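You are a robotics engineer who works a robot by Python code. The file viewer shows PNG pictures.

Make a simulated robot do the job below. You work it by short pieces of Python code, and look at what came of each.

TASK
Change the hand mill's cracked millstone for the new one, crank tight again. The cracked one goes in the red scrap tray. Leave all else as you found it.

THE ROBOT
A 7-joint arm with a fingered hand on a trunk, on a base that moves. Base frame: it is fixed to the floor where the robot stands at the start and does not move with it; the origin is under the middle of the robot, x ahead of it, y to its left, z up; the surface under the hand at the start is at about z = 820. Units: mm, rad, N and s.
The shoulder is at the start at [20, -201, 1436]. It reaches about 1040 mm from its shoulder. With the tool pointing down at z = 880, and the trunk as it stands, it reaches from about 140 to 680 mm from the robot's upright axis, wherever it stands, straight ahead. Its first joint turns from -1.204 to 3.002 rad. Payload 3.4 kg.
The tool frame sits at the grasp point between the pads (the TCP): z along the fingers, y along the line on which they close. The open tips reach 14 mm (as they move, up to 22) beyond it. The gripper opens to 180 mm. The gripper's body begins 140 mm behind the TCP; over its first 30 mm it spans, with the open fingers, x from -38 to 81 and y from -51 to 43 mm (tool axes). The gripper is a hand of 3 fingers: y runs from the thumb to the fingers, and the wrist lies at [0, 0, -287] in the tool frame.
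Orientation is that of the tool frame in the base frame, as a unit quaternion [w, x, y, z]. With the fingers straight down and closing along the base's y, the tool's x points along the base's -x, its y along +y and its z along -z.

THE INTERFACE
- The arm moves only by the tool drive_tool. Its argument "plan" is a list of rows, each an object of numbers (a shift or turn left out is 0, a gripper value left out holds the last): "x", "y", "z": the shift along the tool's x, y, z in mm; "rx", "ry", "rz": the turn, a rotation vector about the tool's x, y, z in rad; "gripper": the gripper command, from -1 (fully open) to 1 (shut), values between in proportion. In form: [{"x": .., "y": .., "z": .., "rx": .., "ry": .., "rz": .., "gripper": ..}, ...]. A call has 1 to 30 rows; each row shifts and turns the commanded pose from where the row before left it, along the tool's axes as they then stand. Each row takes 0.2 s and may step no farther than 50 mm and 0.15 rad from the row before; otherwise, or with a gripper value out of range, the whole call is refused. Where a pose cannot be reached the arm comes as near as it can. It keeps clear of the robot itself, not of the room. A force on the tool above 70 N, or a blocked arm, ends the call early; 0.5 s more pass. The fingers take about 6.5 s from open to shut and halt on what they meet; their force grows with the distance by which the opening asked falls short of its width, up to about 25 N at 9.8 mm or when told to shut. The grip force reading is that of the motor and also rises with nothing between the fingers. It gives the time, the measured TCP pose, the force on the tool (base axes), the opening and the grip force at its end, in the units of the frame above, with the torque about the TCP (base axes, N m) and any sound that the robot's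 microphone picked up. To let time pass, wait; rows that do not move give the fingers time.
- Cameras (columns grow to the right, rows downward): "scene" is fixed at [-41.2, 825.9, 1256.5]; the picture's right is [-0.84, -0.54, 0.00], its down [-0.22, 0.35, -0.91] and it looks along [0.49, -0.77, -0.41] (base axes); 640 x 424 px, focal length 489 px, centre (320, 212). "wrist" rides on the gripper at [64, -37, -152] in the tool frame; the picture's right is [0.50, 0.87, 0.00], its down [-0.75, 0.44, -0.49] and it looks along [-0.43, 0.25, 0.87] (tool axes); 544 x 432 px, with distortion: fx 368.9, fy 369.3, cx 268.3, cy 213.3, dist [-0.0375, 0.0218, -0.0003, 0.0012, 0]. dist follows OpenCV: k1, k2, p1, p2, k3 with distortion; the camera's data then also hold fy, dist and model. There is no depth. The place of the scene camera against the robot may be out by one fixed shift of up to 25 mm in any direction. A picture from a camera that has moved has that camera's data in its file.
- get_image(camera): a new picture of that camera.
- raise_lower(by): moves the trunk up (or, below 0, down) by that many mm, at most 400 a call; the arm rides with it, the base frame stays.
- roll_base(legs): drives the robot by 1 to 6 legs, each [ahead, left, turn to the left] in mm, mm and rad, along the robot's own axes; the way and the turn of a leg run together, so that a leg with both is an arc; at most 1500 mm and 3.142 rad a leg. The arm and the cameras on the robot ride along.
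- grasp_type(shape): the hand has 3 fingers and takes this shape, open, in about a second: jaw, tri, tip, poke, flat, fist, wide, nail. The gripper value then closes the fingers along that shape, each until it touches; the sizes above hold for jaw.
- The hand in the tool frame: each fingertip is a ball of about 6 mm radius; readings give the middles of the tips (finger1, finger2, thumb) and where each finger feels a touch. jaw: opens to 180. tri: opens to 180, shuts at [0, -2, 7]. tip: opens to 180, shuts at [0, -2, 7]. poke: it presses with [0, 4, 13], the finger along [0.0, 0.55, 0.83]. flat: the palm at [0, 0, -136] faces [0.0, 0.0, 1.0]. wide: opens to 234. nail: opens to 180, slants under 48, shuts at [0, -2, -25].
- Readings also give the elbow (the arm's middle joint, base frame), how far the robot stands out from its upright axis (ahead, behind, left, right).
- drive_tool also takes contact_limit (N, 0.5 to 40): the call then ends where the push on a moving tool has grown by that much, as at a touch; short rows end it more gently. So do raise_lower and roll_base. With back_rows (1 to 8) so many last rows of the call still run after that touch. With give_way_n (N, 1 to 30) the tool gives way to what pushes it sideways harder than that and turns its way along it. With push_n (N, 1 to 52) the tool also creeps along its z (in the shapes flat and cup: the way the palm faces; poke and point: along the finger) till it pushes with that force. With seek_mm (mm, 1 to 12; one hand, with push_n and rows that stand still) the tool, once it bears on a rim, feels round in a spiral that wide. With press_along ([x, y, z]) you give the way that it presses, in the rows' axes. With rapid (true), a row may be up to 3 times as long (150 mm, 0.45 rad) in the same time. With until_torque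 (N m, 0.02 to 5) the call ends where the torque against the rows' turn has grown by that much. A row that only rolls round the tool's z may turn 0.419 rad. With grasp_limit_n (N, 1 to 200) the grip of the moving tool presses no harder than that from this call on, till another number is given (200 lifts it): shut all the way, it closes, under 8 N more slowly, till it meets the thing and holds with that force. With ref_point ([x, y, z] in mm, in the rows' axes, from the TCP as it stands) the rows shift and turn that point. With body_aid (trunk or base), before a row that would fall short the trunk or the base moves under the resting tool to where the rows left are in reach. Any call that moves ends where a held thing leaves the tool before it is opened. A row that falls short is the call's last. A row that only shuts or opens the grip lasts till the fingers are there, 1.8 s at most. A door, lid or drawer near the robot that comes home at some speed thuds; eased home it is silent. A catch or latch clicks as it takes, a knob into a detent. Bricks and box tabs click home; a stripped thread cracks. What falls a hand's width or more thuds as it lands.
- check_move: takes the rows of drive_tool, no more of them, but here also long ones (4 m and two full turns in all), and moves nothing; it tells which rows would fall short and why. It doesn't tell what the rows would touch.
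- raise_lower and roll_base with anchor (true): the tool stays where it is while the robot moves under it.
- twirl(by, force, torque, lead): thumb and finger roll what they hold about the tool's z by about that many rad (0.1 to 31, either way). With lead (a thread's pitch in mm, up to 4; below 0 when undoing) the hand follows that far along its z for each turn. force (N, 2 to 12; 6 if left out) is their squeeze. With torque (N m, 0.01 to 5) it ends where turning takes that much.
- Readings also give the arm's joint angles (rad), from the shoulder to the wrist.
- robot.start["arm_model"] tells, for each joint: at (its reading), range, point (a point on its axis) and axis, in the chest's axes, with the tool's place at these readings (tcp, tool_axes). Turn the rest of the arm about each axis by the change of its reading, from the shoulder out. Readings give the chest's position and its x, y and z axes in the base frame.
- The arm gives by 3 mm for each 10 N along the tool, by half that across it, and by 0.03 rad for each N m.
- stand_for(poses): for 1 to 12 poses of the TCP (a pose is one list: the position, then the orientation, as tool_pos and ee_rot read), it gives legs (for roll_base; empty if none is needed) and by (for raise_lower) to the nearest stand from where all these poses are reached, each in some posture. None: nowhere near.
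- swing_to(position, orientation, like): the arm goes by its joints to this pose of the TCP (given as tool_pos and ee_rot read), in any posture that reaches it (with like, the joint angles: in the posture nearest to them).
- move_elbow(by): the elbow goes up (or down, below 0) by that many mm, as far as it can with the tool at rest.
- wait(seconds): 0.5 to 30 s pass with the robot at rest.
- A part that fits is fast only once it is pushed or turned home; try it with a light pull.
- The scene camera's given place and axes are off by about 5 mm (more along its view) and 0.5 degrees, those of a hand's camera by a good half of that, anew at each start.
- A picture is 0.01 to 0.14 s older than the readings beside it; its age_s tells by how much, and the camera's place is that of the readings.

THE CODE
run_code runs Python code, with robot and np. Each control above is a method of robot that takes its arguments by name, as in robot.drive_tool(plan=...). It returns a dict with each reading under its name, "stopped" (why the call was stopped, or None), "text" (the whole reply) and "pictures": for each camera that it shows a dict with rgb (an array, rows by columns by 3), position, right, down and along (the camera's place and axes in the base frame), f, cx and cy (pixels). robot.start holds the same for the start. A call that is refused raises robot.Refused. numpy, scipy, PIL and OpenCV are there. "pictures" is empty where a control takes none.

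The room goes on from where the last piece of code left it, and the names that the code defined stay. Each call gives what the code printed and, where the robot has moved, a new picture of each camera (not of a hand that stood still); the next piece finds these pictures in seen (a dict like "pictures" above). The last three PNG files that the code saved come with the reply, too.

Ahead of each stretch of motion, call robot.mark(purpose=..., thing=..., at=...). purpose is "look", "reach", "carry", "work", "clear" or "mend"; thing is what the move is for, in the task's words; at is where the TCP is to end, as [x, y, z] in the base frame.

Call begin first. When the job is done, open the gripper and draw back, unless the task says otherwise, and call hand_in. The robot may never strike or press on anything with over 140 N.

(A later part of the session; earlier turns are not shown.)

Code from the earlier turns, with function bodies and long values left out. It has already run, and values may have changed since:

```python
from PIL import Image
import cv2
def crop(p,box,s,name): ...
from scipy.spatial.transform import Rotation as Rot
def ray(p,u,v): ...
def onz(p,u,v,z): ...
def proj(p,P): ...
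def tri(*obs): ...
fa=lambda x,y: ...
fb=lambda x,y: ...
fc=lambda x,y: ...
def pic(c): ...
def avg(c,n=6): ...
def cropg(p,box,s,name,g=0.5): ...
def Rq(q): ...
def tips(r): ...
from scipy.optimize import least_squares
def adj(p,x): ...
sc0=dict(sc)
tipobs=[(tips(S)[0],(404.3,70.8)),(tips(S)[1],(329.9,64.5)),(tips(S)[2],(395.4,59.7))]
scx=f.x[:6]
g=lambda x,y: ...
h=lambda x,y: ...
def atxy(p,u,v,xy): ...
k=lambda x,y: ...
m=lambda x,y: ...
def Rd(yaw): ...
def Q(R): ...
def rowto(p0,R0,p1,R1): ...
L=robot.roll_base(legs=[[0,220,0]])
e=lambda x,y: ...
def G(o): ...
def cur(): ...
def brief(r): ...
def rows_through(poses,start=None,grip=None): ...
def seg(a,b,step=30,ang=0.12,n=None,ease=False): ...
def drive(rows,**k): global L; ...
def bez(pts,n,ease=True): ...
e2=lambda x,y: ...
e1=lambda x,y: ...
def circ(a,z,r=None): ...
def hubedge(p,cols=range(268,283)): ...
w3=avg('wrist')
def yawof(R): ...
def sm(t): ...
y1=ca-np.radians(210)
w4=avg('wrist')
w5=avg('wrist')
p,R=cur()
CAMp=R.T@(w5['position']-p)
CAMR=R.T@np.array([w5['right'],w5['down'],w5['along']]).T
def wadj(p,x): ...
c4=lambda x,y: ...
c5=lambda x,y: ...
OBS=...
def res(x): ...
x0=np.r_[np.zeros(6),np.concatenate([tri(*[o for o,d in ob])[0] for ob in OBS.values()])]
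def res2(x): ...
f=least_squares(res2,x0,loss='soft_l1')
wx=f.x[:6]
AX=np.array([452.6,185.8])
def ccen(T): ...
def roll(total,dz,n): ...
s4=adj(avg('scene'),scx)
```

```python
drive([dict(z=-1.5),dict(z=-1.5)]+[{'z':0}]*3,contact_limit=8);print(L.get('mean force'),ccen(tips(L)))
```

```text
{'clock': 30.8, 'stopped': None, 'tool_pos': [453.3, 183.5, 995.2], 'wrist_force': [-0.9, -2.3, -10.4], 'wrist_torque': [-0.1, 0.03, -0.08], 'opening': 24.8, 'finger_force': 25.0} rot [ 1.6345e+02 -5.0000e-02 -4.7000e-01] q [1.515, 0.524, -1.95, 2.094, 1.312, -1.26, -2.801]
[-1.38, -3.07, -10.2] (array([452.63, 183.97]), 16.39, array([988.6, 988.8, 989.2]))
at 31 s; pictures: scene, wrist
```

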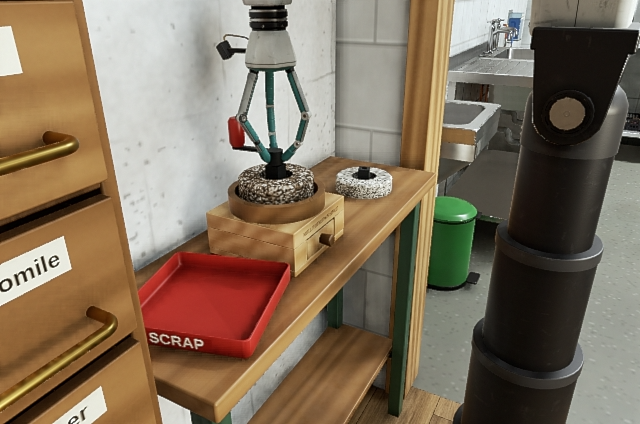

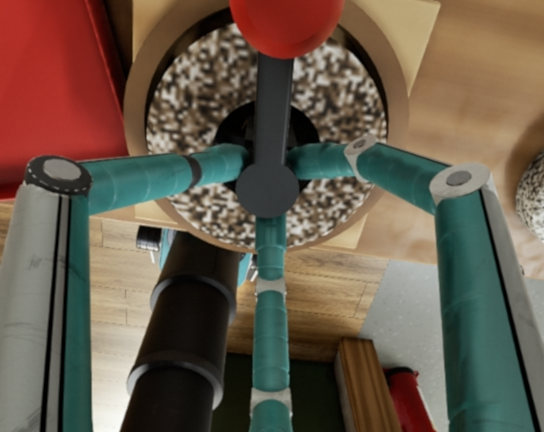

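```python
def rewind(total,zgrip,relax=0):
    robot.mark(purpose='reach',thing='crank hub',at=[*AX.tolist(),zgrip])
    n=int(np.ceil(abs(total)/0.41))
    drive([dict(z=relax,gripper=G(46)),dict(gripper=G(46)),dict(z=-14),dict(z=-22),dict(z=-16)]+roll(total,0,n))
    y=yawof(cur()[1])
    drive(rows_through(seg(cur(),([*AX,zgrip],Rd(y)),n=4,ease=True))+[dict(gripper=1),dict(gripper=1)])
    print(ccen(tips(L)),L.get("joints allow a turn about the tool's z of"),L.get('touch'))
rewind(6.02,994.5,relax=5)
```

```text
{'clock': 36.2, 'stopped': None, 'tool_pos': [453.0, 186.6, 1046.9], 'wrist_force': [-0.7, -0.6, -0.3], 'wrist_torque': [0.05, -0.01, 0.03], 'opening': 47.0, 'finger_force': 0.0} rot [ 1.7851e+02 -1.1000e-01 -0.0000e+00] q [0.887, 0.469, -1.126, 2.122, 1.075, -1.943, 3.014]
{'clock': 39.1, 'stopped': None, 'tool_pos': [451.8, 187.0, 993.3], 'wrist_force': [1.4, 2.9, -0.6], 'wrist_torque': [-0.05, 0.04, 0.0], 'opening': 24.5, 'finger_force': 24.7} rot [ 1.7862e+02 -1.1000e-01 -1.2000e-01] q [0.819, 0.478, -1.185, 2.065, 0.967, -1.852, 2.96]
(array([451.71, 187.13]), 16.17, array([987.5, 985.8, 987.9])) [0.175, -6.109] [[10.6, 7.4, 6.4], [-12.3, 7.8, 7.0], [-0.9, -12.8, 6.3]]
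at 39 s; pictures: scene, wrist
```

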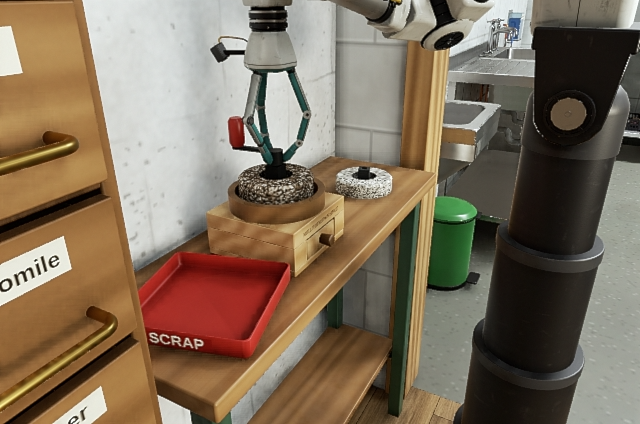

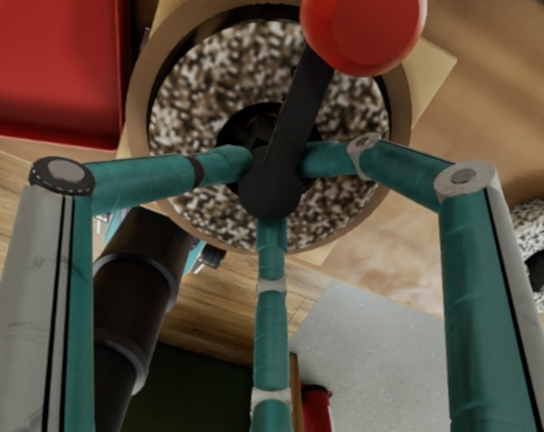

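```python
robot.mark(purpose='work',thing='unscrew the crank',at=[*AX.tolist(),999])
drive(roll(-6.05,-5.5,18)+[{'z':0}]*3,until_torque=1.0);print(L['text']);print(ccen(tips(L)))
s4=adj(avg('scene'),scx);cropg(s4,(225,105,330,225),9,'a.png',0.6);print(np.array(hubedge(s4),float))
```

```text
{'clock': 43.5, 'stopped': None, 'tool_pos': [452.6, 185.9, 996.8], 'wrist_force': [1.5, -0.6, -11.3], 'wrist_torque': [-0.02, -0.01, -0.11], 'opening': 23.8, 'finger_force': 24.9} rot [ 1.6518e+02 -1.0000e-01 -1.3000e-01] q [1.44, 0.548, -1.862, 2.098, 1.279, -1.326, -2.85]
clock: 43.5
tool_pos: [452.6, 185.9, 996.8]
ee_rot: [0.001, 0.992, -0.129, 0.001]
wrist_force: [1.5, -0.6, -11.3]
mean force: [1.74, 0.14, -10.66]
wrist_torque: [-0.02, -0.01, -0.11]
opening: 23.8
finger_force: 24.9
shape: jaw
fingertips: [[14.1, 7.6, 5.8], [-14.7, 8.5, 7.2], [0.3, -16.3, 5.4]]
touch: [[11.0, 7.3, 5.5], [-11.9, 7.8, 6.3], [-1.1, -12.8, 5.9]]
joint angles: [1.44, 0.548, -1.862, 2.098, 1.279, -1.326, -2.85]
elbow: [360.2, -153.4, 1383.9]
joints allow a turn about the tool's z of: [6.109, -0.175]
trunk travel left (down, up): [-542.0, 0.0]
robot x, y, heading: [2.5, 219.6, 0.005]
stands out: [548.0, 263.0, 254.0, 454.0]
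chest position: [6.5, 215.7, 1436.1]
chest axes: [[1.0, 0.0, -0.0038], [0.0, 1.0, 0.0034], [0.0038, -0.0034, 1.0]]
(array([452.05, 185.91]), 16.45, array([991. , 989.6, 991.4]))
[   nan    nan    nan 140.88 142.47 145.58 141.87 141.81 146.26 146.62
 146.63 146.9  146.98 147.59 148.27]
at 44 s; pictures: scene, wrist, a.png
```

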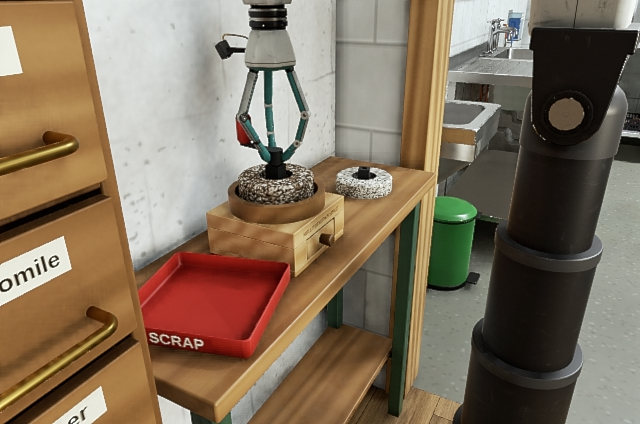

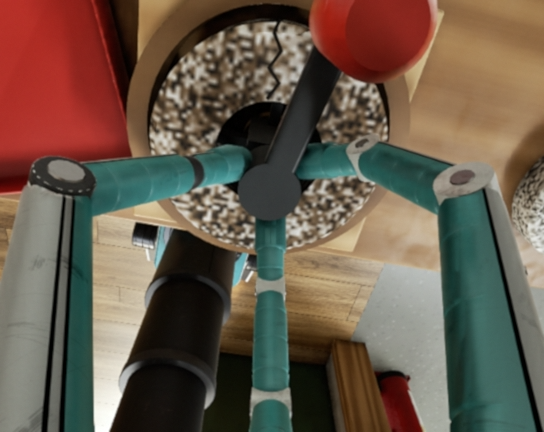

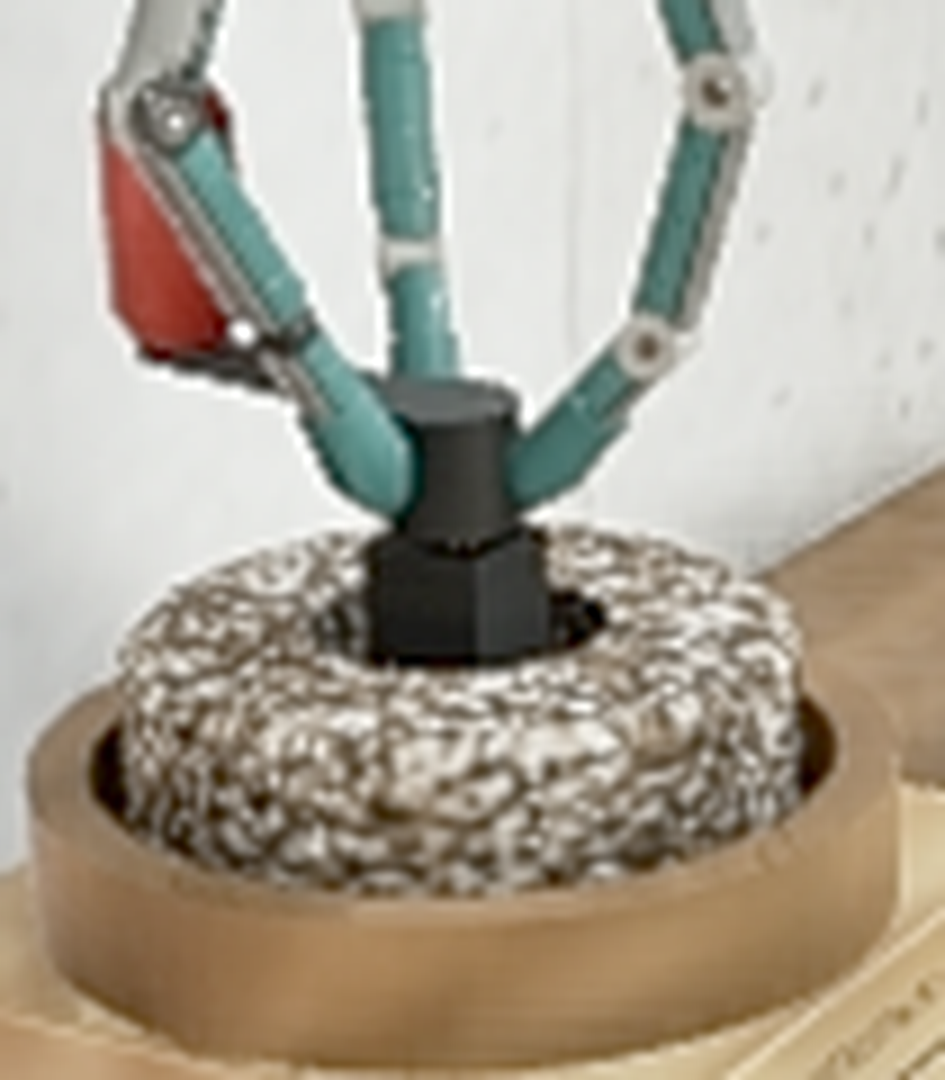

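```python
rewind(4.86,996,relax=4)
robot.mark(purpose='work',thing='unscrew the crank',at=[*AX.tolist(),1001])
drive(roll(-4.98,-5.5,15)+[{'z':0}]*3,until_torque=1.0);print(L['text']);print(ccen(tips(L)))
s4=adj(avg('scene'),scx);cropg(s4,(225,105,330,225),9,'a.png',0.6);print(np.array(hubedge(s4),float))
```

```text
{'clock': 47.6, 'stopped': None, 'tool_pos': [452.1, 185.3, 1048.3], 'wrist_force': [0.1, 0.7, 1.6], 'wrist_torque': [0.04, -0.01, 0.01], 'opening': 47.0, 'finger_force': 0.0} rot [-113.26    0.     -0.  ] q [1.22, 0.574, -1.48, 2.136, 1.265, -1.644, 1.944]
{'clock': 50.9, 'stopped': None, 'tool_pos': [452.8, 184.8, 996.3], 'wrist_force': [0.7, 0.4, -0.1], 'wrist_torque': [-0.03, 0.0, -0.04], 'opening': 22.3, 'finger_force': 17.6} rot [-1.1326e+02  3.0000e-02 -1.6000e-01] q [1.141, 0.564, -1.536, 2.08, 1.157, -1.58, 1.913]
(array([452.03, 185.48]), 15.72, array([989.8, 988.9, 989. ])) [1.222, -5.061] [[10.7, 5.9, 6.8], [-12.2, 6.3, 7.5], [-0.6, -14.2, 6.6]]
{'clock': 54.6, 'stopped': None, 'tool_pos': [452.2, 183.5, 996.6], 'wrist_force': [-1.6, -2.9, -11.2], 'wrist_torque': [-0.04, -0.02, -0.05], 'opening': 22.4, 'finger_force': 24.9} rot [ 1.7243e+02  2.0000e-02 -2.3000e-01] q [1.546, 0.518, -1.981, 2.098, 1.328, -1.229, -2.953]
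clock: 54.6
tool_pos: [452.2, 183.5, 996.6]
ee_rot: [0.002, 0.998, -0.066, 0.0]
wrist_force: [-1.6, -2.9, -11.2]
mean force: [-1.86, -2.0, -11.86]
wrist_torque: [-0.04, -0.02, -0.05]
opening: 22.4
finger_force: 24.9
shape: jaw
fingertips: [[13.4, 8.3, 6.7], [-12.2, 8.5, 7.4], [0.6, -17.2, 6.1]]
touch: [[10.9, 5.5, 7.4], [-10.5, 7.0, 6.5], [0.0, -13.5, 6.2]]
joint angles: [1.546, 0.518, -1.981, 2.098, 1.328, -1.229, -2.953]
elbow: [366.9, -144.8, 1416.1]
joints allow a turn about the tool's z of: [6.109, 0.0]
trunk travel left (down, up): [-542.0, 0.0]
robot x, y, heading: [2.5, 219.5, 0.005]
stands out: [543.0, 263.0, 254.0, 449.0]
chest position: [5.3, 215.4, 1434.3]
chest axes: [[1.0, -0.0001, -0.0031], [0.0001, 1.0, 0.004], [0.0031, -0.004, 1.0]]
(array([452.88, 184.59]), 16.0, array([989.9, 989.2, 990.4]))
[   nan    nan    nan 141.55 142.68 141.96 141.69 144.38 145.53 145.22
 144.52 143.68 143.38 142.64 142.39]
at 55 s; pictures: scene, wrist, a.png
```

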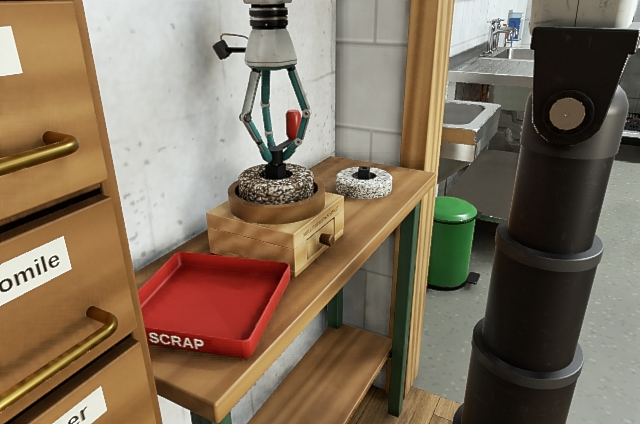

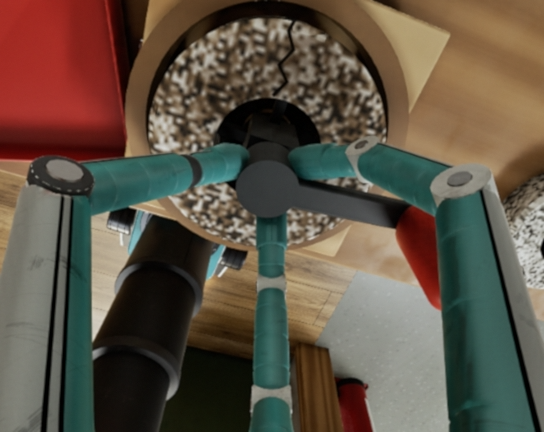

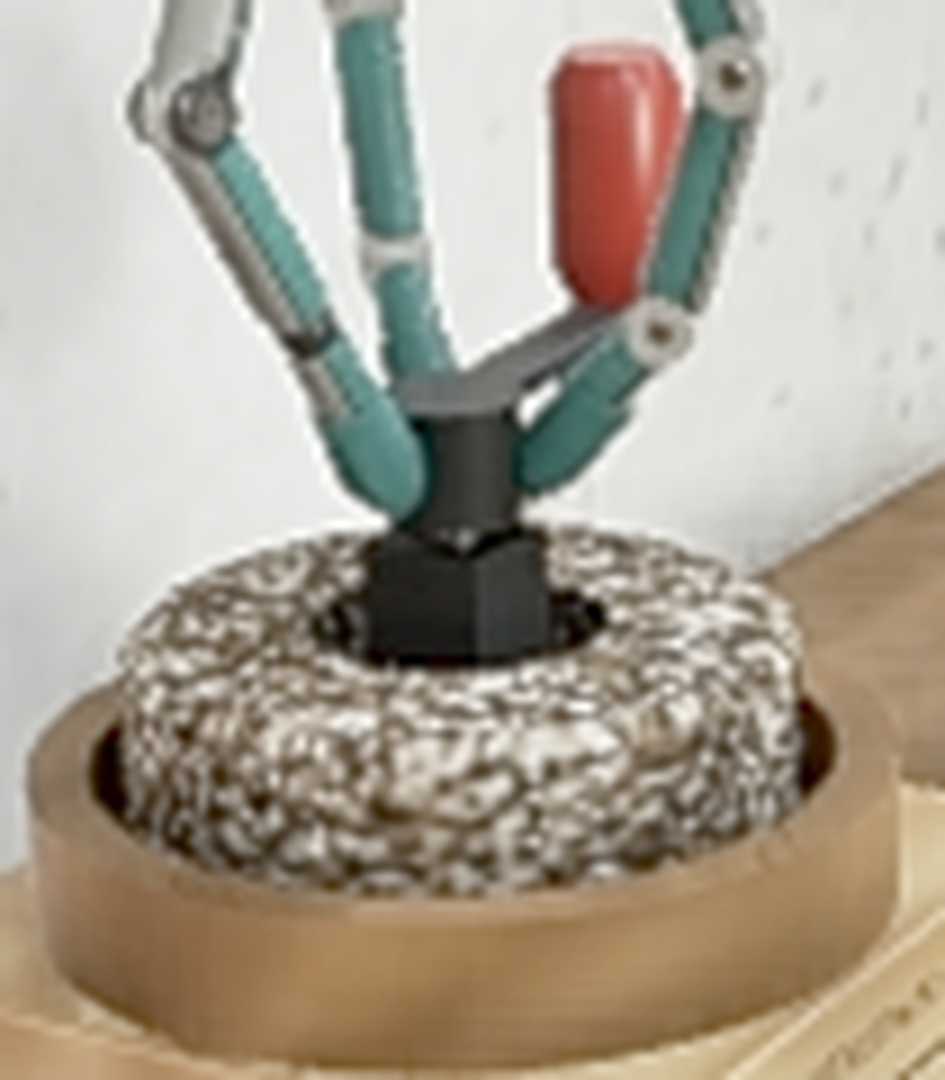

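```python
rewind(6.1,997,relax=4)
robot.mark(purpose='work',thing='unscrew the crank',at=[*AX.tolist(),1002])
drive(roll(-6.05,-5,16)+[{'z':0}]*3,until_torque=1.0);print(L['text']);print(ccen(tips(L)))
s4=adj(avg('scene'),scx);cropg(s4,(225,105,330,225),9,'a.png',0.6);print(np.array(hubedge(s4),float))
```

```text
{'clock': 60.5, 'stopped': None, 'tool_pos': [451.5, 186.0, 1050.7], 'wrist_force': [0.4, 0.0, 0.4], 'wrist_torque': [-0.01, 0.02, 0.02], 'opening': 47.3, 'finger_force': 0.0} rot [-1.7702e+02 -5.8000e-01 -1.0000e-01] q [1.04, 0.534, -1.285, 2.138, 1.173, -1.808, 3.007]
{'clock': 63.7, 'stopped': None, 'tool_pos': [453.8, 186.2, 994.4], 'wrist_force': [1.4, 2.0, -0.3], 'wrist_torque': [0.02, 0.0, -0.04], 'opening': 21.9, 'finger_force': 24.9} rot [-177.14    0.22   -0.35] q [0.969, 0.527, -1.34, 2.066, 1.073, -1.733, 2.96]
(array([452.22, 184.97]), 15.79, array([987. , 986.3, 988.3])) [0.175, -6.109] [[10.0, 6.2, 6.8], [-12.7, 8.5, 7.6], [-1.2, -13.2, 5.2]]
{'clock': 67.6, 'stopped': None, 'tool_pos': [454.6, 186.3, 1000.7], 'wrist_force': [2.1, 1.5, -1.8], 'wrist_torque': [0.14, -0.06, -0.03], 'opening': 22.9, 'finger_force': 24.7} rot [1.6956e+02 3.4000e-01 3.0000e-02] q [1.496, 0.538, -1.908, 2.091, 1.325, -1.281, -2.932]
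clock: 67.6
tool_pos: [454.6, 186.3, 1000.7]
ee_rot: [0.0, 0.996, -0.091, -0.003]
wrist_force: [2.1, 1.5, -1.8]
mean force: [1.69, 1.43, -1.23]
wrist_torque: [0.14, -0.06, -0.03]
opening: 22.9
finger_force: 24.7
shape: jaw
fingertips: [[11.9, 8.9, 7.6], [-14.6, 10.7, 6.8], [0.1, -14.1, 4.9]]
touch: [[8.8, 7.8, 6.3], [-12.4, 9.2, 6.8], [-0.8, -11.6, 5.9]]
joint angles: [1.496, 0.538, -1.908, 2.091, 1.325, -1.281, -2.932]
elbow: [363.5, -153.6, 1397.9]
joints allow a turn about the tool's z of: [6.283, 0.0]
trunk travel left (down, up): [-542.0, 0.0]
robot x, y, heading: [2.5, 219.6, 0.005]
stands out: [548.0, 263.0, 254.0, 451.0]
chest position: [4.0, 216.6, 1435.4]
chest axes: [[1.0, 0.0, -0.0025], [0.0, 1.0, 0.003], [0.0025, -0.003, 1.0]]
(array([452.41, 185.22]), 15.69, array([993. , 994. , 995.8]))
[   nan    nan    nan 141.03 143.04 143.28 143.23 143.52 143.57 143.63
 143.63 143.57 143.5  143.45 142.68]
at 68 s; pictures: scene, wrist, a.png
```

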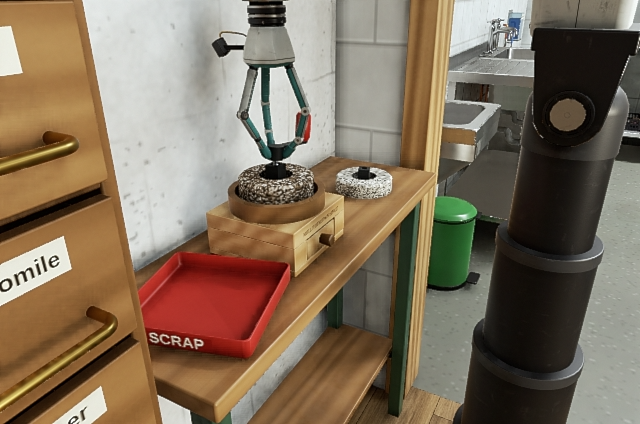

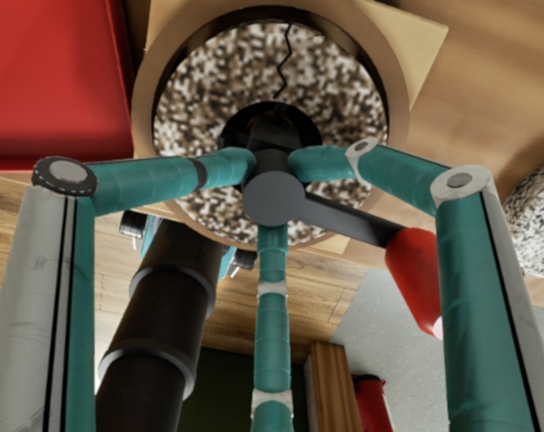

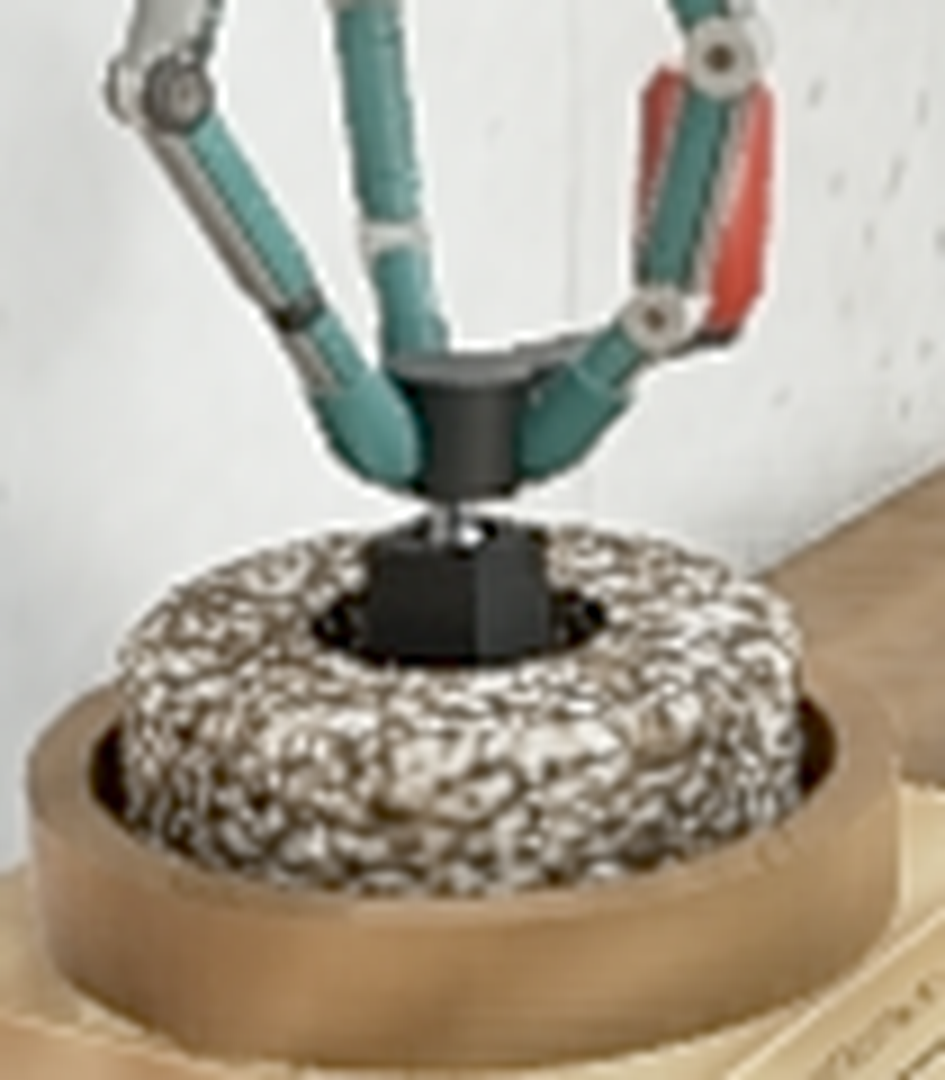

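```python
w6=avg('wrist');L6=L;s6=s4
robot.mark(purpose='carry',thing='crank',at=[*AX.tolist(),1036])
drive([dict(z=-3),dict(z=-4),dict(z=-5),dict(z=-5),dict(z=-5),dict(z=-6),dict(z=-7)],contact_limit=8);print(L['text'])
w7=avg('wrist');L7=L
s7=adj(avg('scene'),scx);cropg(s7,(225,85,330,205),9,'a.png',0.6);cropg(w7,(190,80,470,350),4,'b.png',0.6)
```

```text
{'clock': 69.6, 'stopped': None, 'tool_pos': [452.3, 185.3, 1034.6], 'wrist_force': [0.9, 0.8, -2.0], 'wrist_torque': [0.09, 0.0, 0.01], 'opening': 22.9, 'finger_force': 24.9} rot [1.6956e+02 3.4000e-01 3.0000e-02] q [1.562, 0.55, -1.881, 2.128, 1.4, -1.311, -2.929]
clock: 69.6
tool_pos: [452.3, 185.3, 1034.6]
ee_rot: [0.0, 0.996, -0.091, -0.003]
wrist_force: [0.9, 0.8, -2.0]
wrist_torque: [0.09, 0.0, 0.01]
opening: 22.9
finger_force: 24.9
shape: jaw
fingertips: [[12.0, 10.0, 7.3], [-14.8, 11.7, 7.6], [0.4, -13.7, 4.9]]
touch: [[8.1, 9.0, 6.5], [-13.1, 9.7, 7.2], [-1.6, -10.0, 4.9]]
joint angles: [1.562, 0.55, -1.881, 2.128, 1.4, -1.311, -2.929]
elbow: [363.2, -156.7, 1423.5]
joints allow a turn about the tool's z of: [6.109, 0.0]
trunk travel left (down, up): [-542.0, 0.0]
robot x, y, heading: [2.5, 219.5, 0.005]
stands out: [547.0, 263.0, 254.0, 455.0]
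chest position: [3.0, 216.0, 1434.1]
chest axes: [[1.0, 0.0, -0.0022], [0.0, 1.0, 0.0033], [0.0022, -0.0033, 1.0]]
at 70 s; pictures: scene, wrist, a.png, b.png
```

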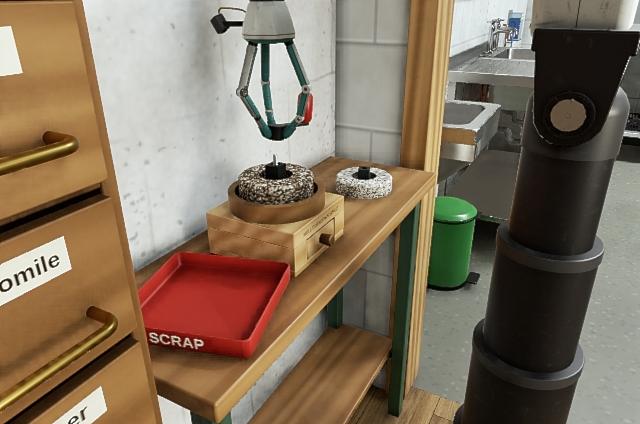

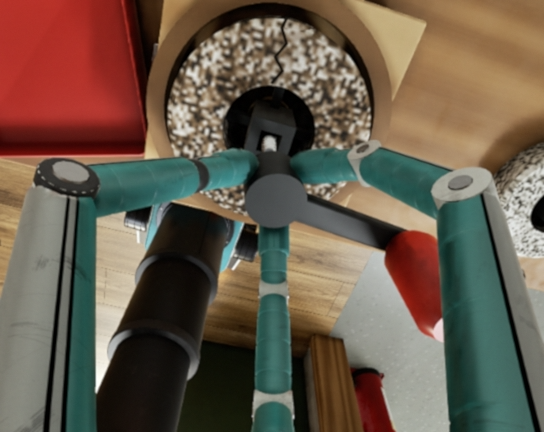

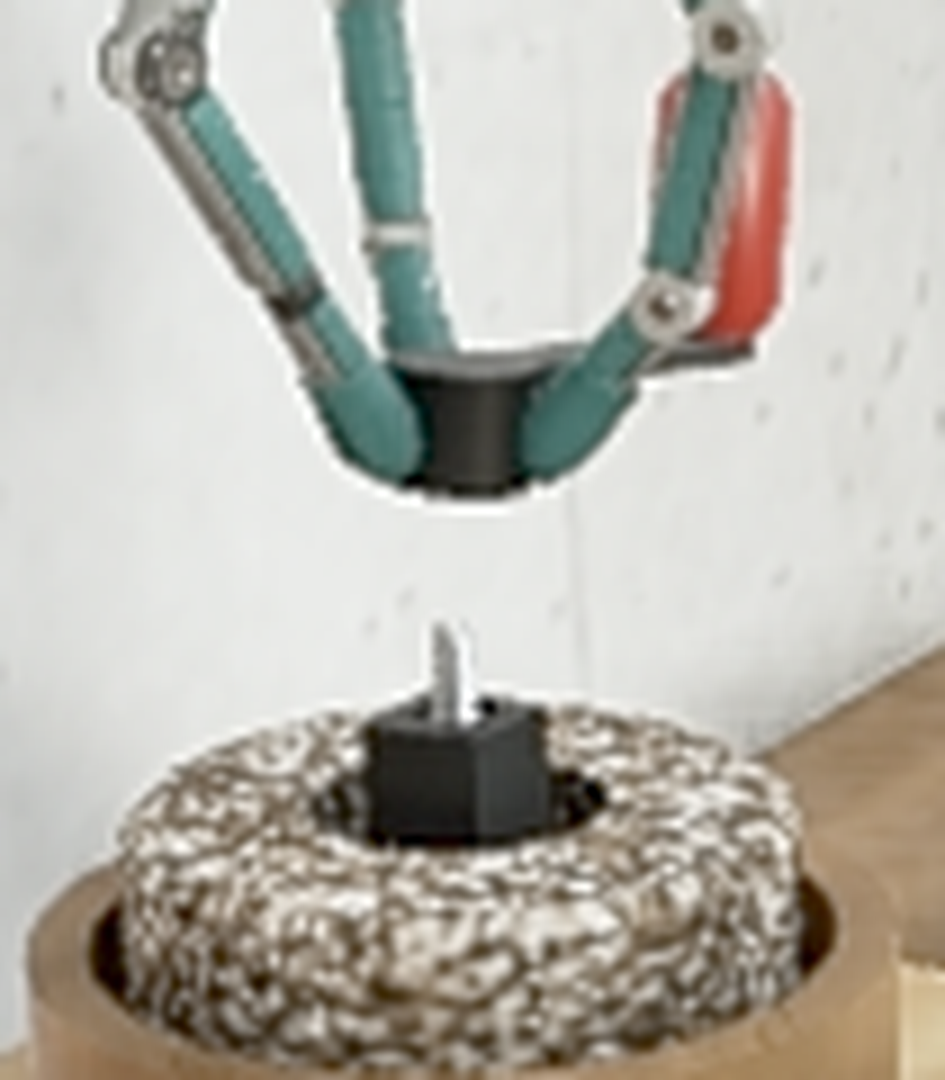

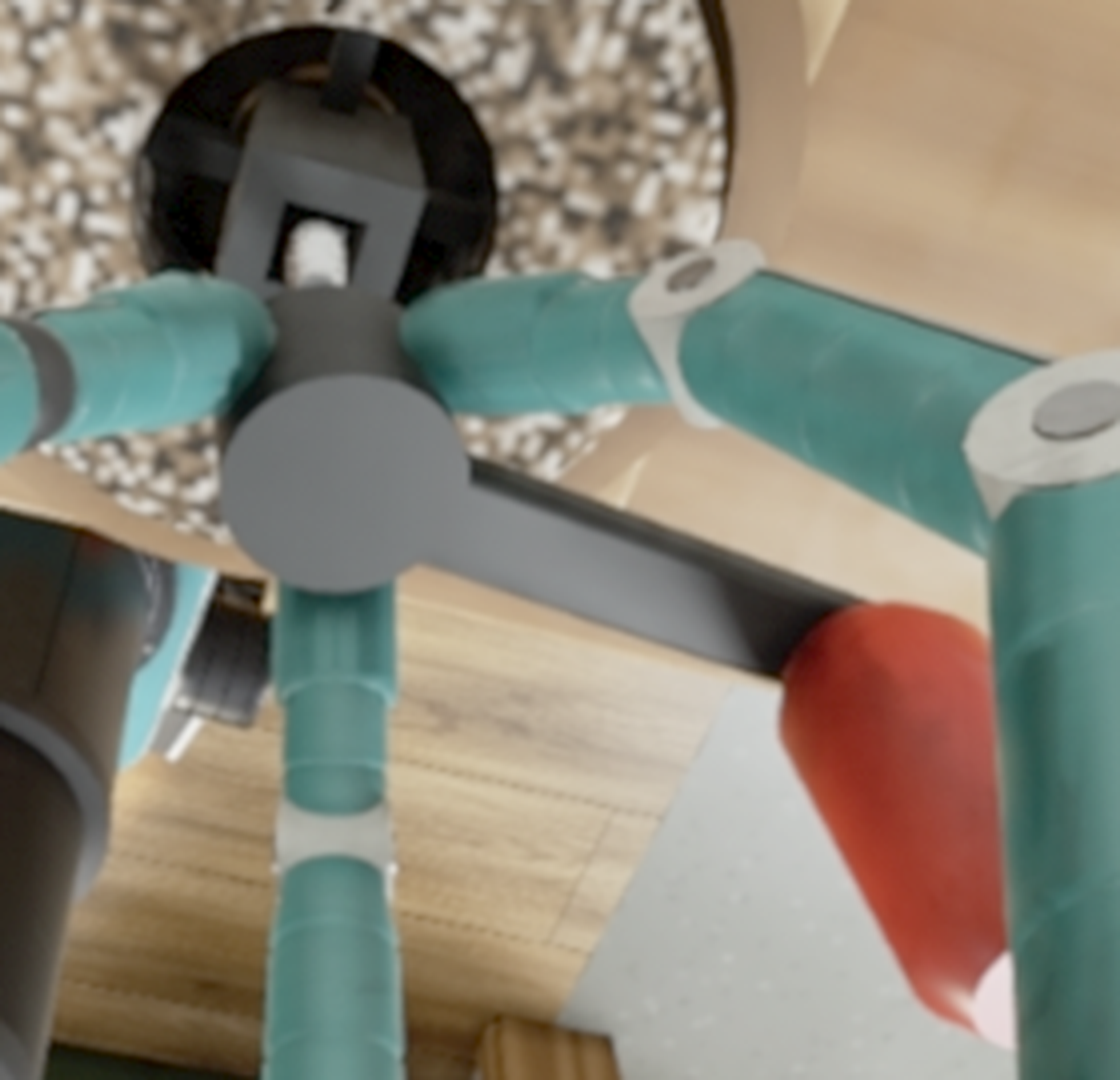

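```python
known=tipobs+[(np.array([452.5,185.7,997.6]),g(452,414)[1:]),(np.array([457.7,111.8,1047.4]),g(643,74)[1:]),(np.array([369,90.3,899.7]),fa(769,531)[1:]),(np.array([449,-141.5,873.6]),fa(871,388)[1:])]
def rs(x):
    q=adj(sc0,x);return list(x[:3]/15)+list(x[3:6]/0.008)+[v for P,uv in known for v in (proj(q,P)[0]-uv)/(0.7 if P[2]>1100 else 0.3)]
f=least_squares(rs,np.zeros(6));scx=f.x;print(scx.round(4),f.fun.round(1))
def SC(): return adj(avg('scene'),scx)
def WR(): return wadj(avg('wrist'),wx)
s7=SC();w7=WR()
a7=lambda x,y:(s7,225+x/9-.5,85+y/9-.5);b7=lambda x,y:(w7,190+x/4-.5,80+y/4-.5)
print('stud top',atxy(*a7(452,622),AX),'L',atxy(*a7(431,660),AX))
def ring(c,r,n=40): t=np.linspace(0,2*np.pi,n+1);return np.stack([c[0]+r*np.cos(t),c[1]+r*np.sin(t),c[2]+0*t],1)
RC=74
CR=[ring((0,0,0),13),ring((0,0,24),13),ring((RC,0,74),8.7),ring((RC,0,68),13),ring((RC,0,34),13),np.array([[12,6,24],[80,6,24],[80,-6,24],[12,-6,24]]),np.array([[12,6,19],[80,6,19],[80,-6,19],[12,-6,19]])]
def overlay(p,lines,box,s,name,g=0.6):
    cropg(p,box,s,name,g);im=np.array(Image.open(name))
    for l in lines:
        uv=(proj(p,l)+.5-np.array(box[:2]))*s
        cv2.polylines(im,[uv.round().astype(np.int32)],False,(255,255,0),1,cv2.LINE_AA)
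    Image.fromarray(im).save(name)
def crankR(x): return Rot.from_euler('ZYX',x[3:6]).as_matrix()
def crank_lines(x): return [l@crankR(x).T+x[:3] for l in CR]
def fitcrank(obs,x0):
    f=least_squares(lambda x:[v for P,(p,u,w),sg in obs for v in (proj(p,crankR(x)@np.array(P,float)+x[:3])[0]-(u,w))/sg],x0)
    print(f.x[:3].round(1),'yaw,droop,roll',np.degrees(f.x[3:]).round(1),f.fun.round(1));return f.x
xc=fitcrank([((0,0,24),b7(346,484),.7),((0,0,24),a7(465,365),.5),((0,0,0),a7(465,483),.7),((RC,0,74),a7(730,78),.5),((RC,0,24),a7(715,345),.7),((RC,0,74),b7(1040,1010),4)],np.r_[452,185,1016,4.6,0.1,0])
overlay(s7,crank_lines(xc),(225,85,330,165),9,'a.png');overlay(w7,crank_lines(xc),(190,80,470,350),4,'b.png')
cropg(w7,(220,80,320,170),10,'c.png',0.45)
```

```text
[-5.01380e+00 -2.49910e+00 -1.27615e+01 -2.60000e-03 -4.70000e-03
 -4.40000e-03] [-0.3 -0.2 -0.9 -0.3 -0.6 -0.5  0.3 -0.5  1.9  0.7  0.7 -0.  -1.2  0.1
  0.3  0.8  1.  -0.7 -1.2 -0.4]
stud top [452.2 185.5 992.2] L [455.6 188.2 984.8]
[ 450.2  183.  1018. ] yaw,droop,roll [265.2   7.    0.9] [-0.5 -0.6  1.1 -0.9 -0.4  0.9  1.5 -0.2  0.5 -1.9  0.8 -2.6]
at 70 s; pictures: a.png, b.png, c.png
```

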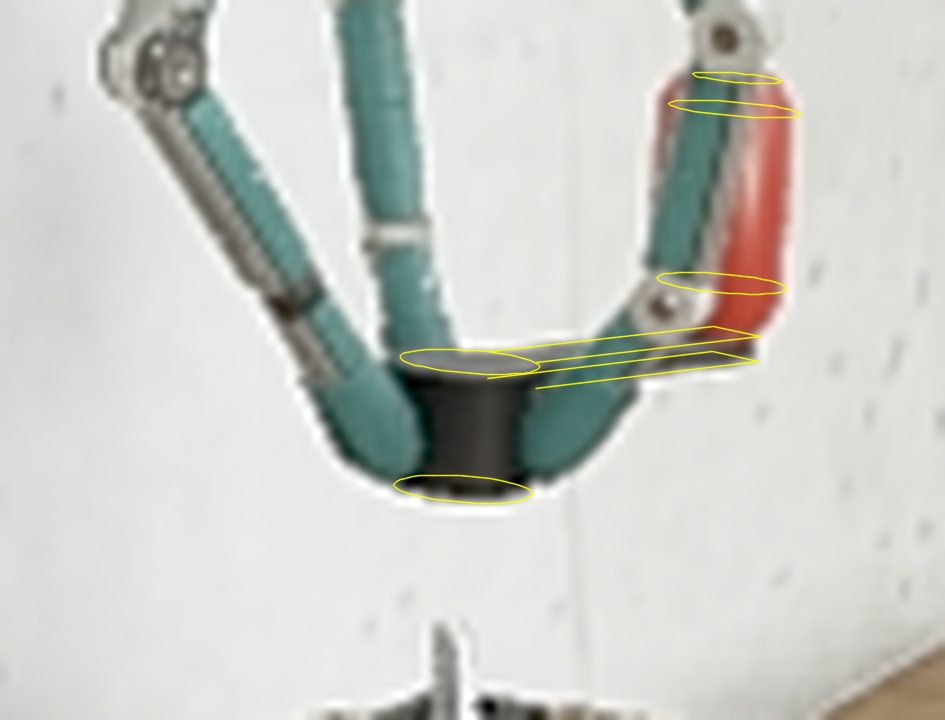

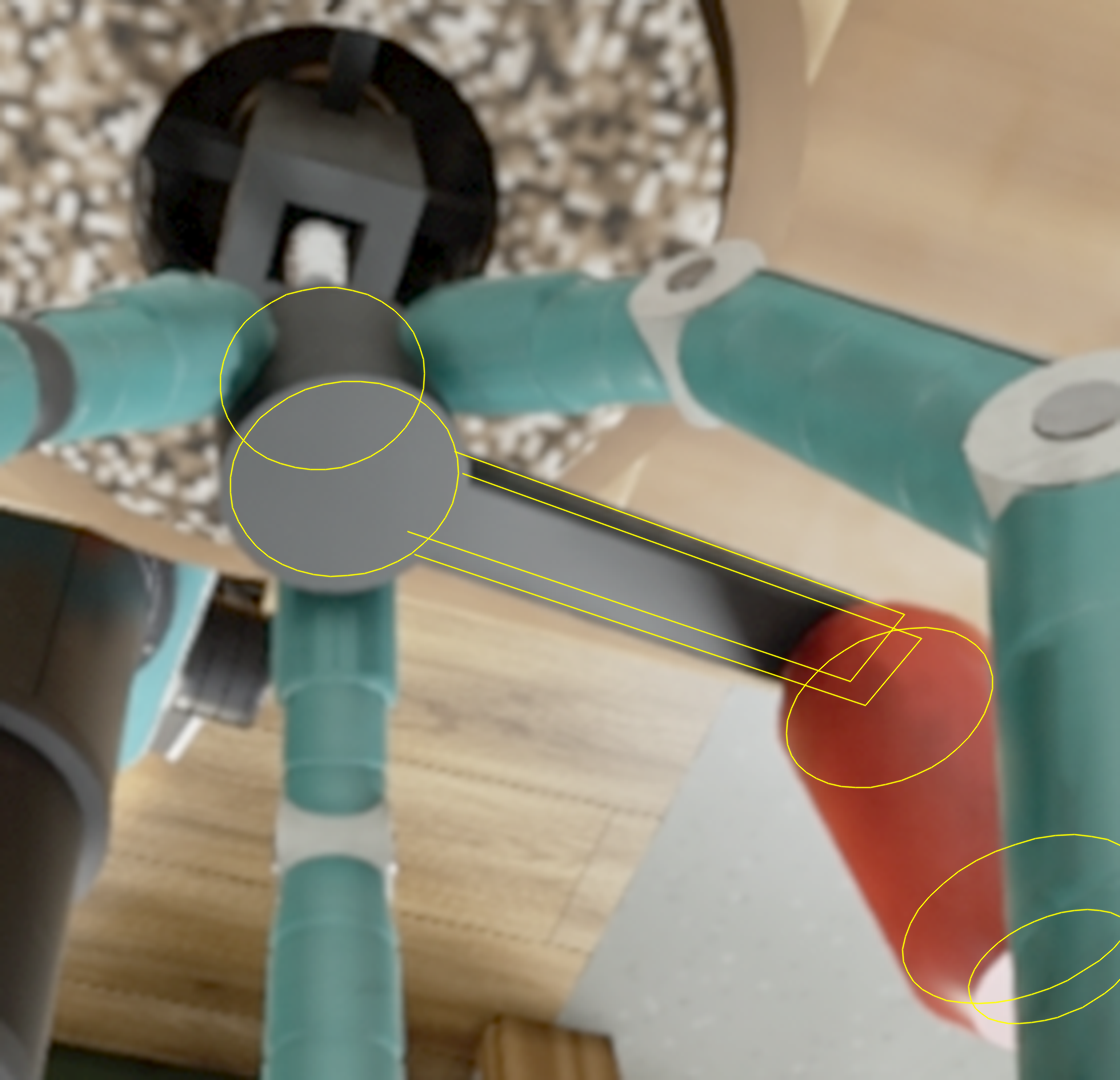

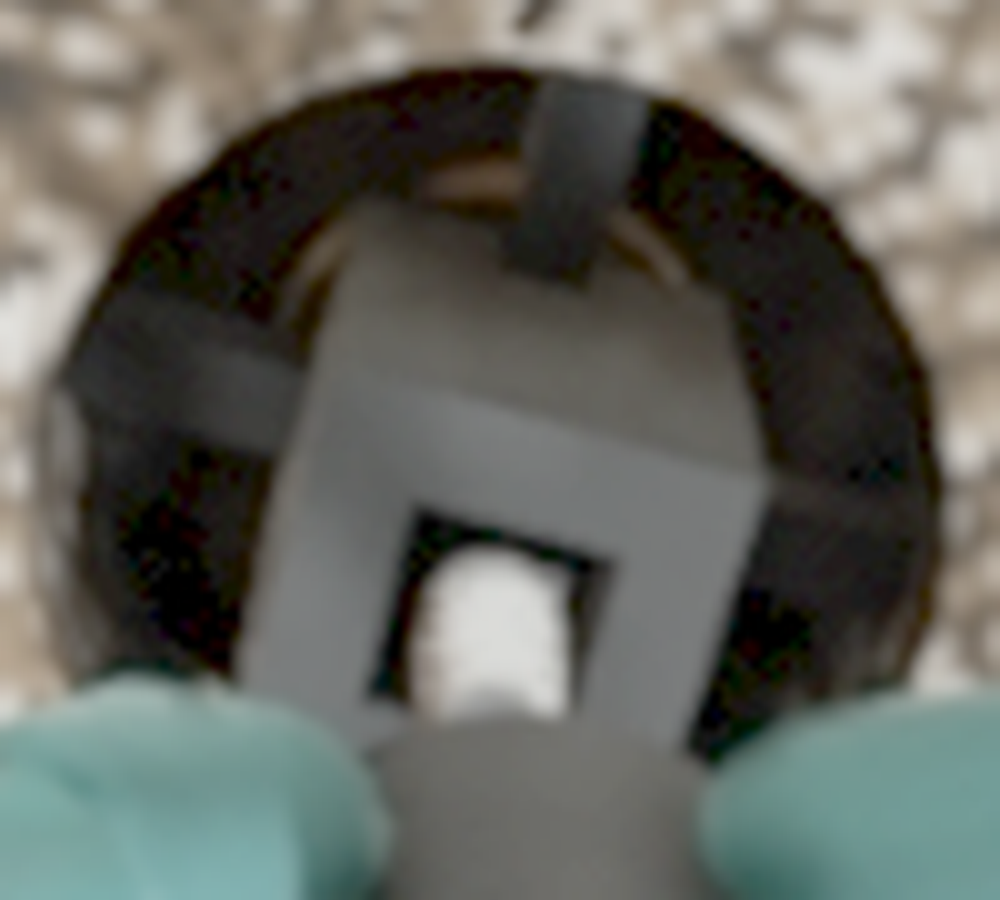

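```python
c7=lambda x,y:(w7,220+x/10-.5,80+y/10-.5)
def sq(B):
    B=np.array(B);d=np.diff(B,axis=0);print(np.linalg.norm(d,axis=1).round(1),(np.degrees(np.arctan2(d[:,1],d[:,0]))%90).round(1))
sq([onz(*c7(x,y),974) for x,y in[(235,675),(325,368),(772,477),(690,745)]]);sq([onz(*c7(x,y),974) for x,y in[(362,698),(418,505),(620,558),(575,715)]])
p,R=cur()
Rpark=Rot.from_euler('y',-np.radians(7)).as_matrix()@Rd(np.radians(169.6-85.2))
print((Rpark@R.T@crankR(xc)).round(2))
robot.mark(purpose='carry',thing='crank',at=[485,0,842])
pts=bez([p,p+[0,-70,5],[485,0,1030],[485,0,960],[485,0,856]],20)
Rs=[r for _,r in seg((p,R),(p,Rpark),n=16)]+[Rpark]*4
drive(rows_through(list(zip(pts,Rs))))
s8=SC();w8=WR();cropg(s8,(260,130,380,230),8,'a.png',0.7)
```

```text
[19.8 27.2 17.5] [2.6 6.2 5.4]
[12.7 12.5 10.3] [3.7 4.9 5.5]
[[-0.97 -0.   -0.24]
 [-0.   -1.    0.02]
 [-0.24  0.02  0.97]]
{'clock': 74.0, 'stopped': None, 'tool_pos': [485.8, 0.8, 858.2], 'wrist_force': [-0.4, 1.0, -0.4], 'wrist_torque': [0.0, -0.1, 0.0], 'opening': 21.1, 'finger_force': 25.0} rot [ 8.447e+01 -6.730e+00 -8.000e-02] q [1.182, 0.88, -1.951, 1.943, 0.895, -1.037, -1.721]
at 74 s; pictures: scene, wrist, a.png
```

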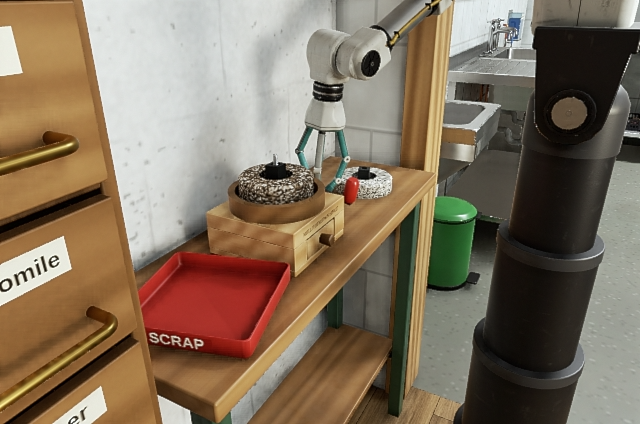

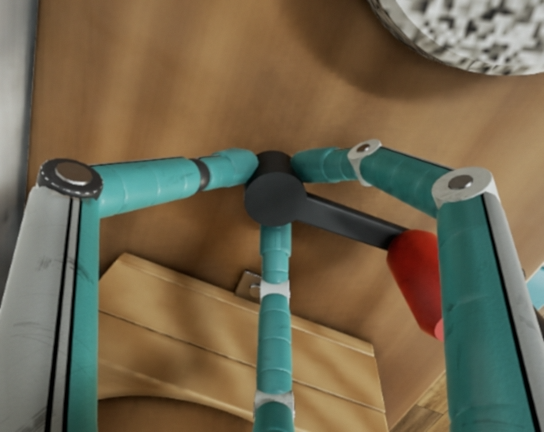

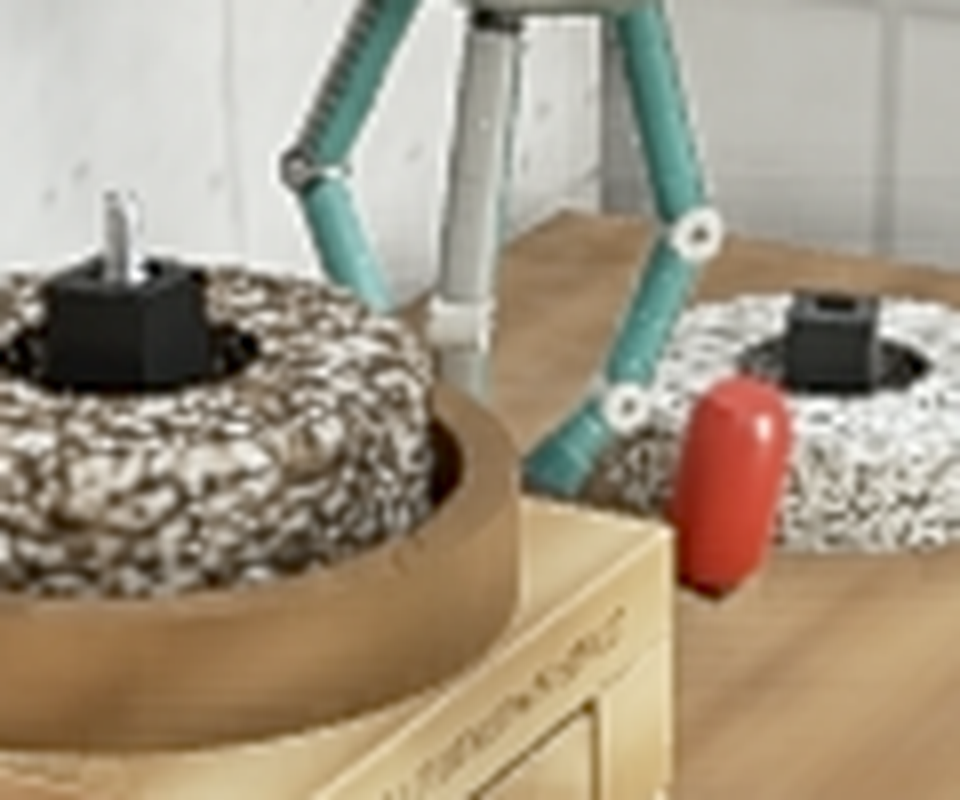

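```python
def shift(d,n,grip=None):
    R=cur()[1];v=R.T@np.array(d,float)/n
    r=dict(x=float(v[0]),y=float(v[1]),z=float(v[2]))
    if grip is not None:r['gripper']=grip
    return [dict(r) for _ in range(n)]
drive(shift([0,0,-10],3)+shift([0,0,-12],10),contact_limit=3);print(L['text'])
```

```text
{'clock': 77.1, 'stopped': "stopped in row 13: the force on the tool changed by as much as was asked; the commanded pose now lies on the row's line, as far along as the tool got", 'tool_pos': [486.0, -0.0, 840.4], 'wrist_force': [0.2, 0.5, -1.8], 'wrist_torque': [0.03, -0.08, 0.01], 'opening': 21.5, 'finger_force': 25.0} rot [ 8.447e+01 -6.730e+00 -8.000e-02] q [1.152, 0.859, -1.955, 1.897, 0.878, -1.007, -1.724]
clock: 77.1
tool_pos: [486.0, -0.0, 840.4]
ee_rot: [0.043, -0.671, 0.739, -0.04]
wrist_force: [0.2, 0.5, -1.8]
wrist_torque: [0.03, -0.08, 0.01]
opening: 21.5
finger_force: 25.0
shape: jaw
fingertips: [[12.0, 10.0, 7.3], [-15.3, 12.4, 7.3], [-0.4, -12.5, 5.9]]
touch: [[9.3, 9.3, 5.8], [-12.6, 11.4, 7.5], [-1.9, -9.8, 6.2]]
joint angles: [1.152, 0.859, -1.955, 1.897, 0.878, -1.007, -1.724]
elbow: [264.4, -249.1, 1311.6]
joints allow a turn about the tool's z of: [6.283, -1.571]
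trunk travel left (down, up): [-543.0, 0.0]
robot x, y, heading: [2.4, 219.5, 0.005]
stands out: [548.0, 263.0, 254.0, 559.0]
chest position: [2.5, 213.9, 1436.4]
chest axes: [[1.0, 0.0, -0.0016], [0.0, 1.0, 0.0045], [0.0016, -0.0045, 1.0]]
stopped in row 13: the force on the tool changed by as much as was asked; the commanded pose now lies on the row's line, as far along as the tool got
at 77 s; pictures: scene, wrist
```

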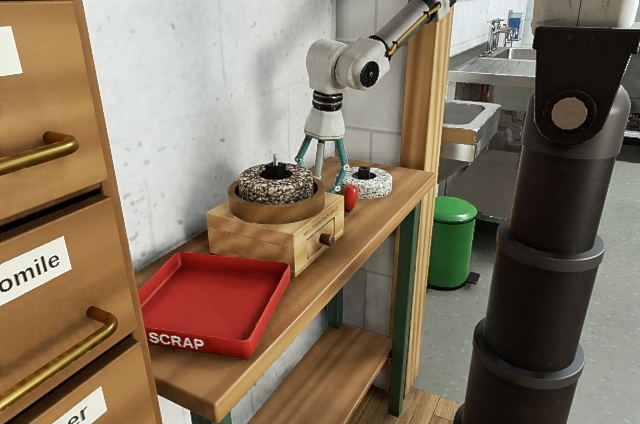

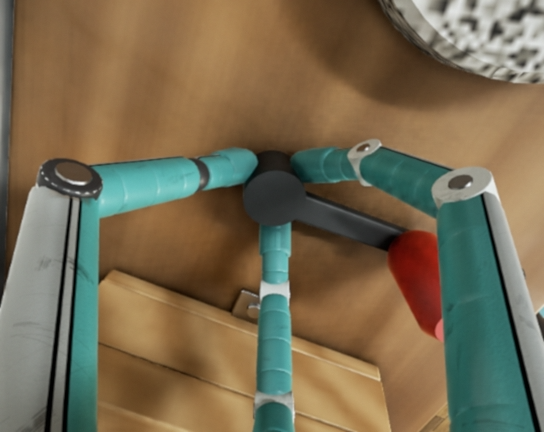

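```python
drive(shift([0,0,-2],2)+[{'z':0}]*3);print(L['mean force'])
if L['mean force'][2]>-0.3:
    Lpark=L
    robot.mark(purpose='clear',thing='crank',at=[480,0,930])
    drive([dict(gripper=G(30)),dict(gripper=G(48))])
    w9=WR();s9=SC();cropg(w9,(190,80,470,350),4,'b.png',0.6);cropg(s9,(310,160,380,230),10,'a.png',0.7)
```

```text
{'clock': 78.1, 'stopped': None, 'tool_pos': [485.5, 0.2, 839.9], 'wrist_force': [1.1, -0.1, 1.3], 'wrist_torque': [-0.02, -0.05, 0.04], 'opening': 21.5, 'finger_force': 25.2} rot [ 8.447e+01 -6.730e+00 -8.000e-02] q [1.15, 0.859, -1.955, 1.897, 0.876, -1.007, -1.723]
[0.67, -0.02, 2.16]
{'clock': 79.7, 'stopped': None, 'tool_pos': [484.8, 1.0, 837.3], 'wrist_force': [0.3, -0.7, 0.0], 'wrist_torque': [0.0, -0.01, 0.01], 'opening': 48.1, 'finger_force': 0.1} rot [84.48 -6.66  0.  ] q [1.148, 0.855, -1.955, 1.892, 0.88, -1.005, -1.724]
at 80 s; pictures: scene, wrist, b.png, a.png
```

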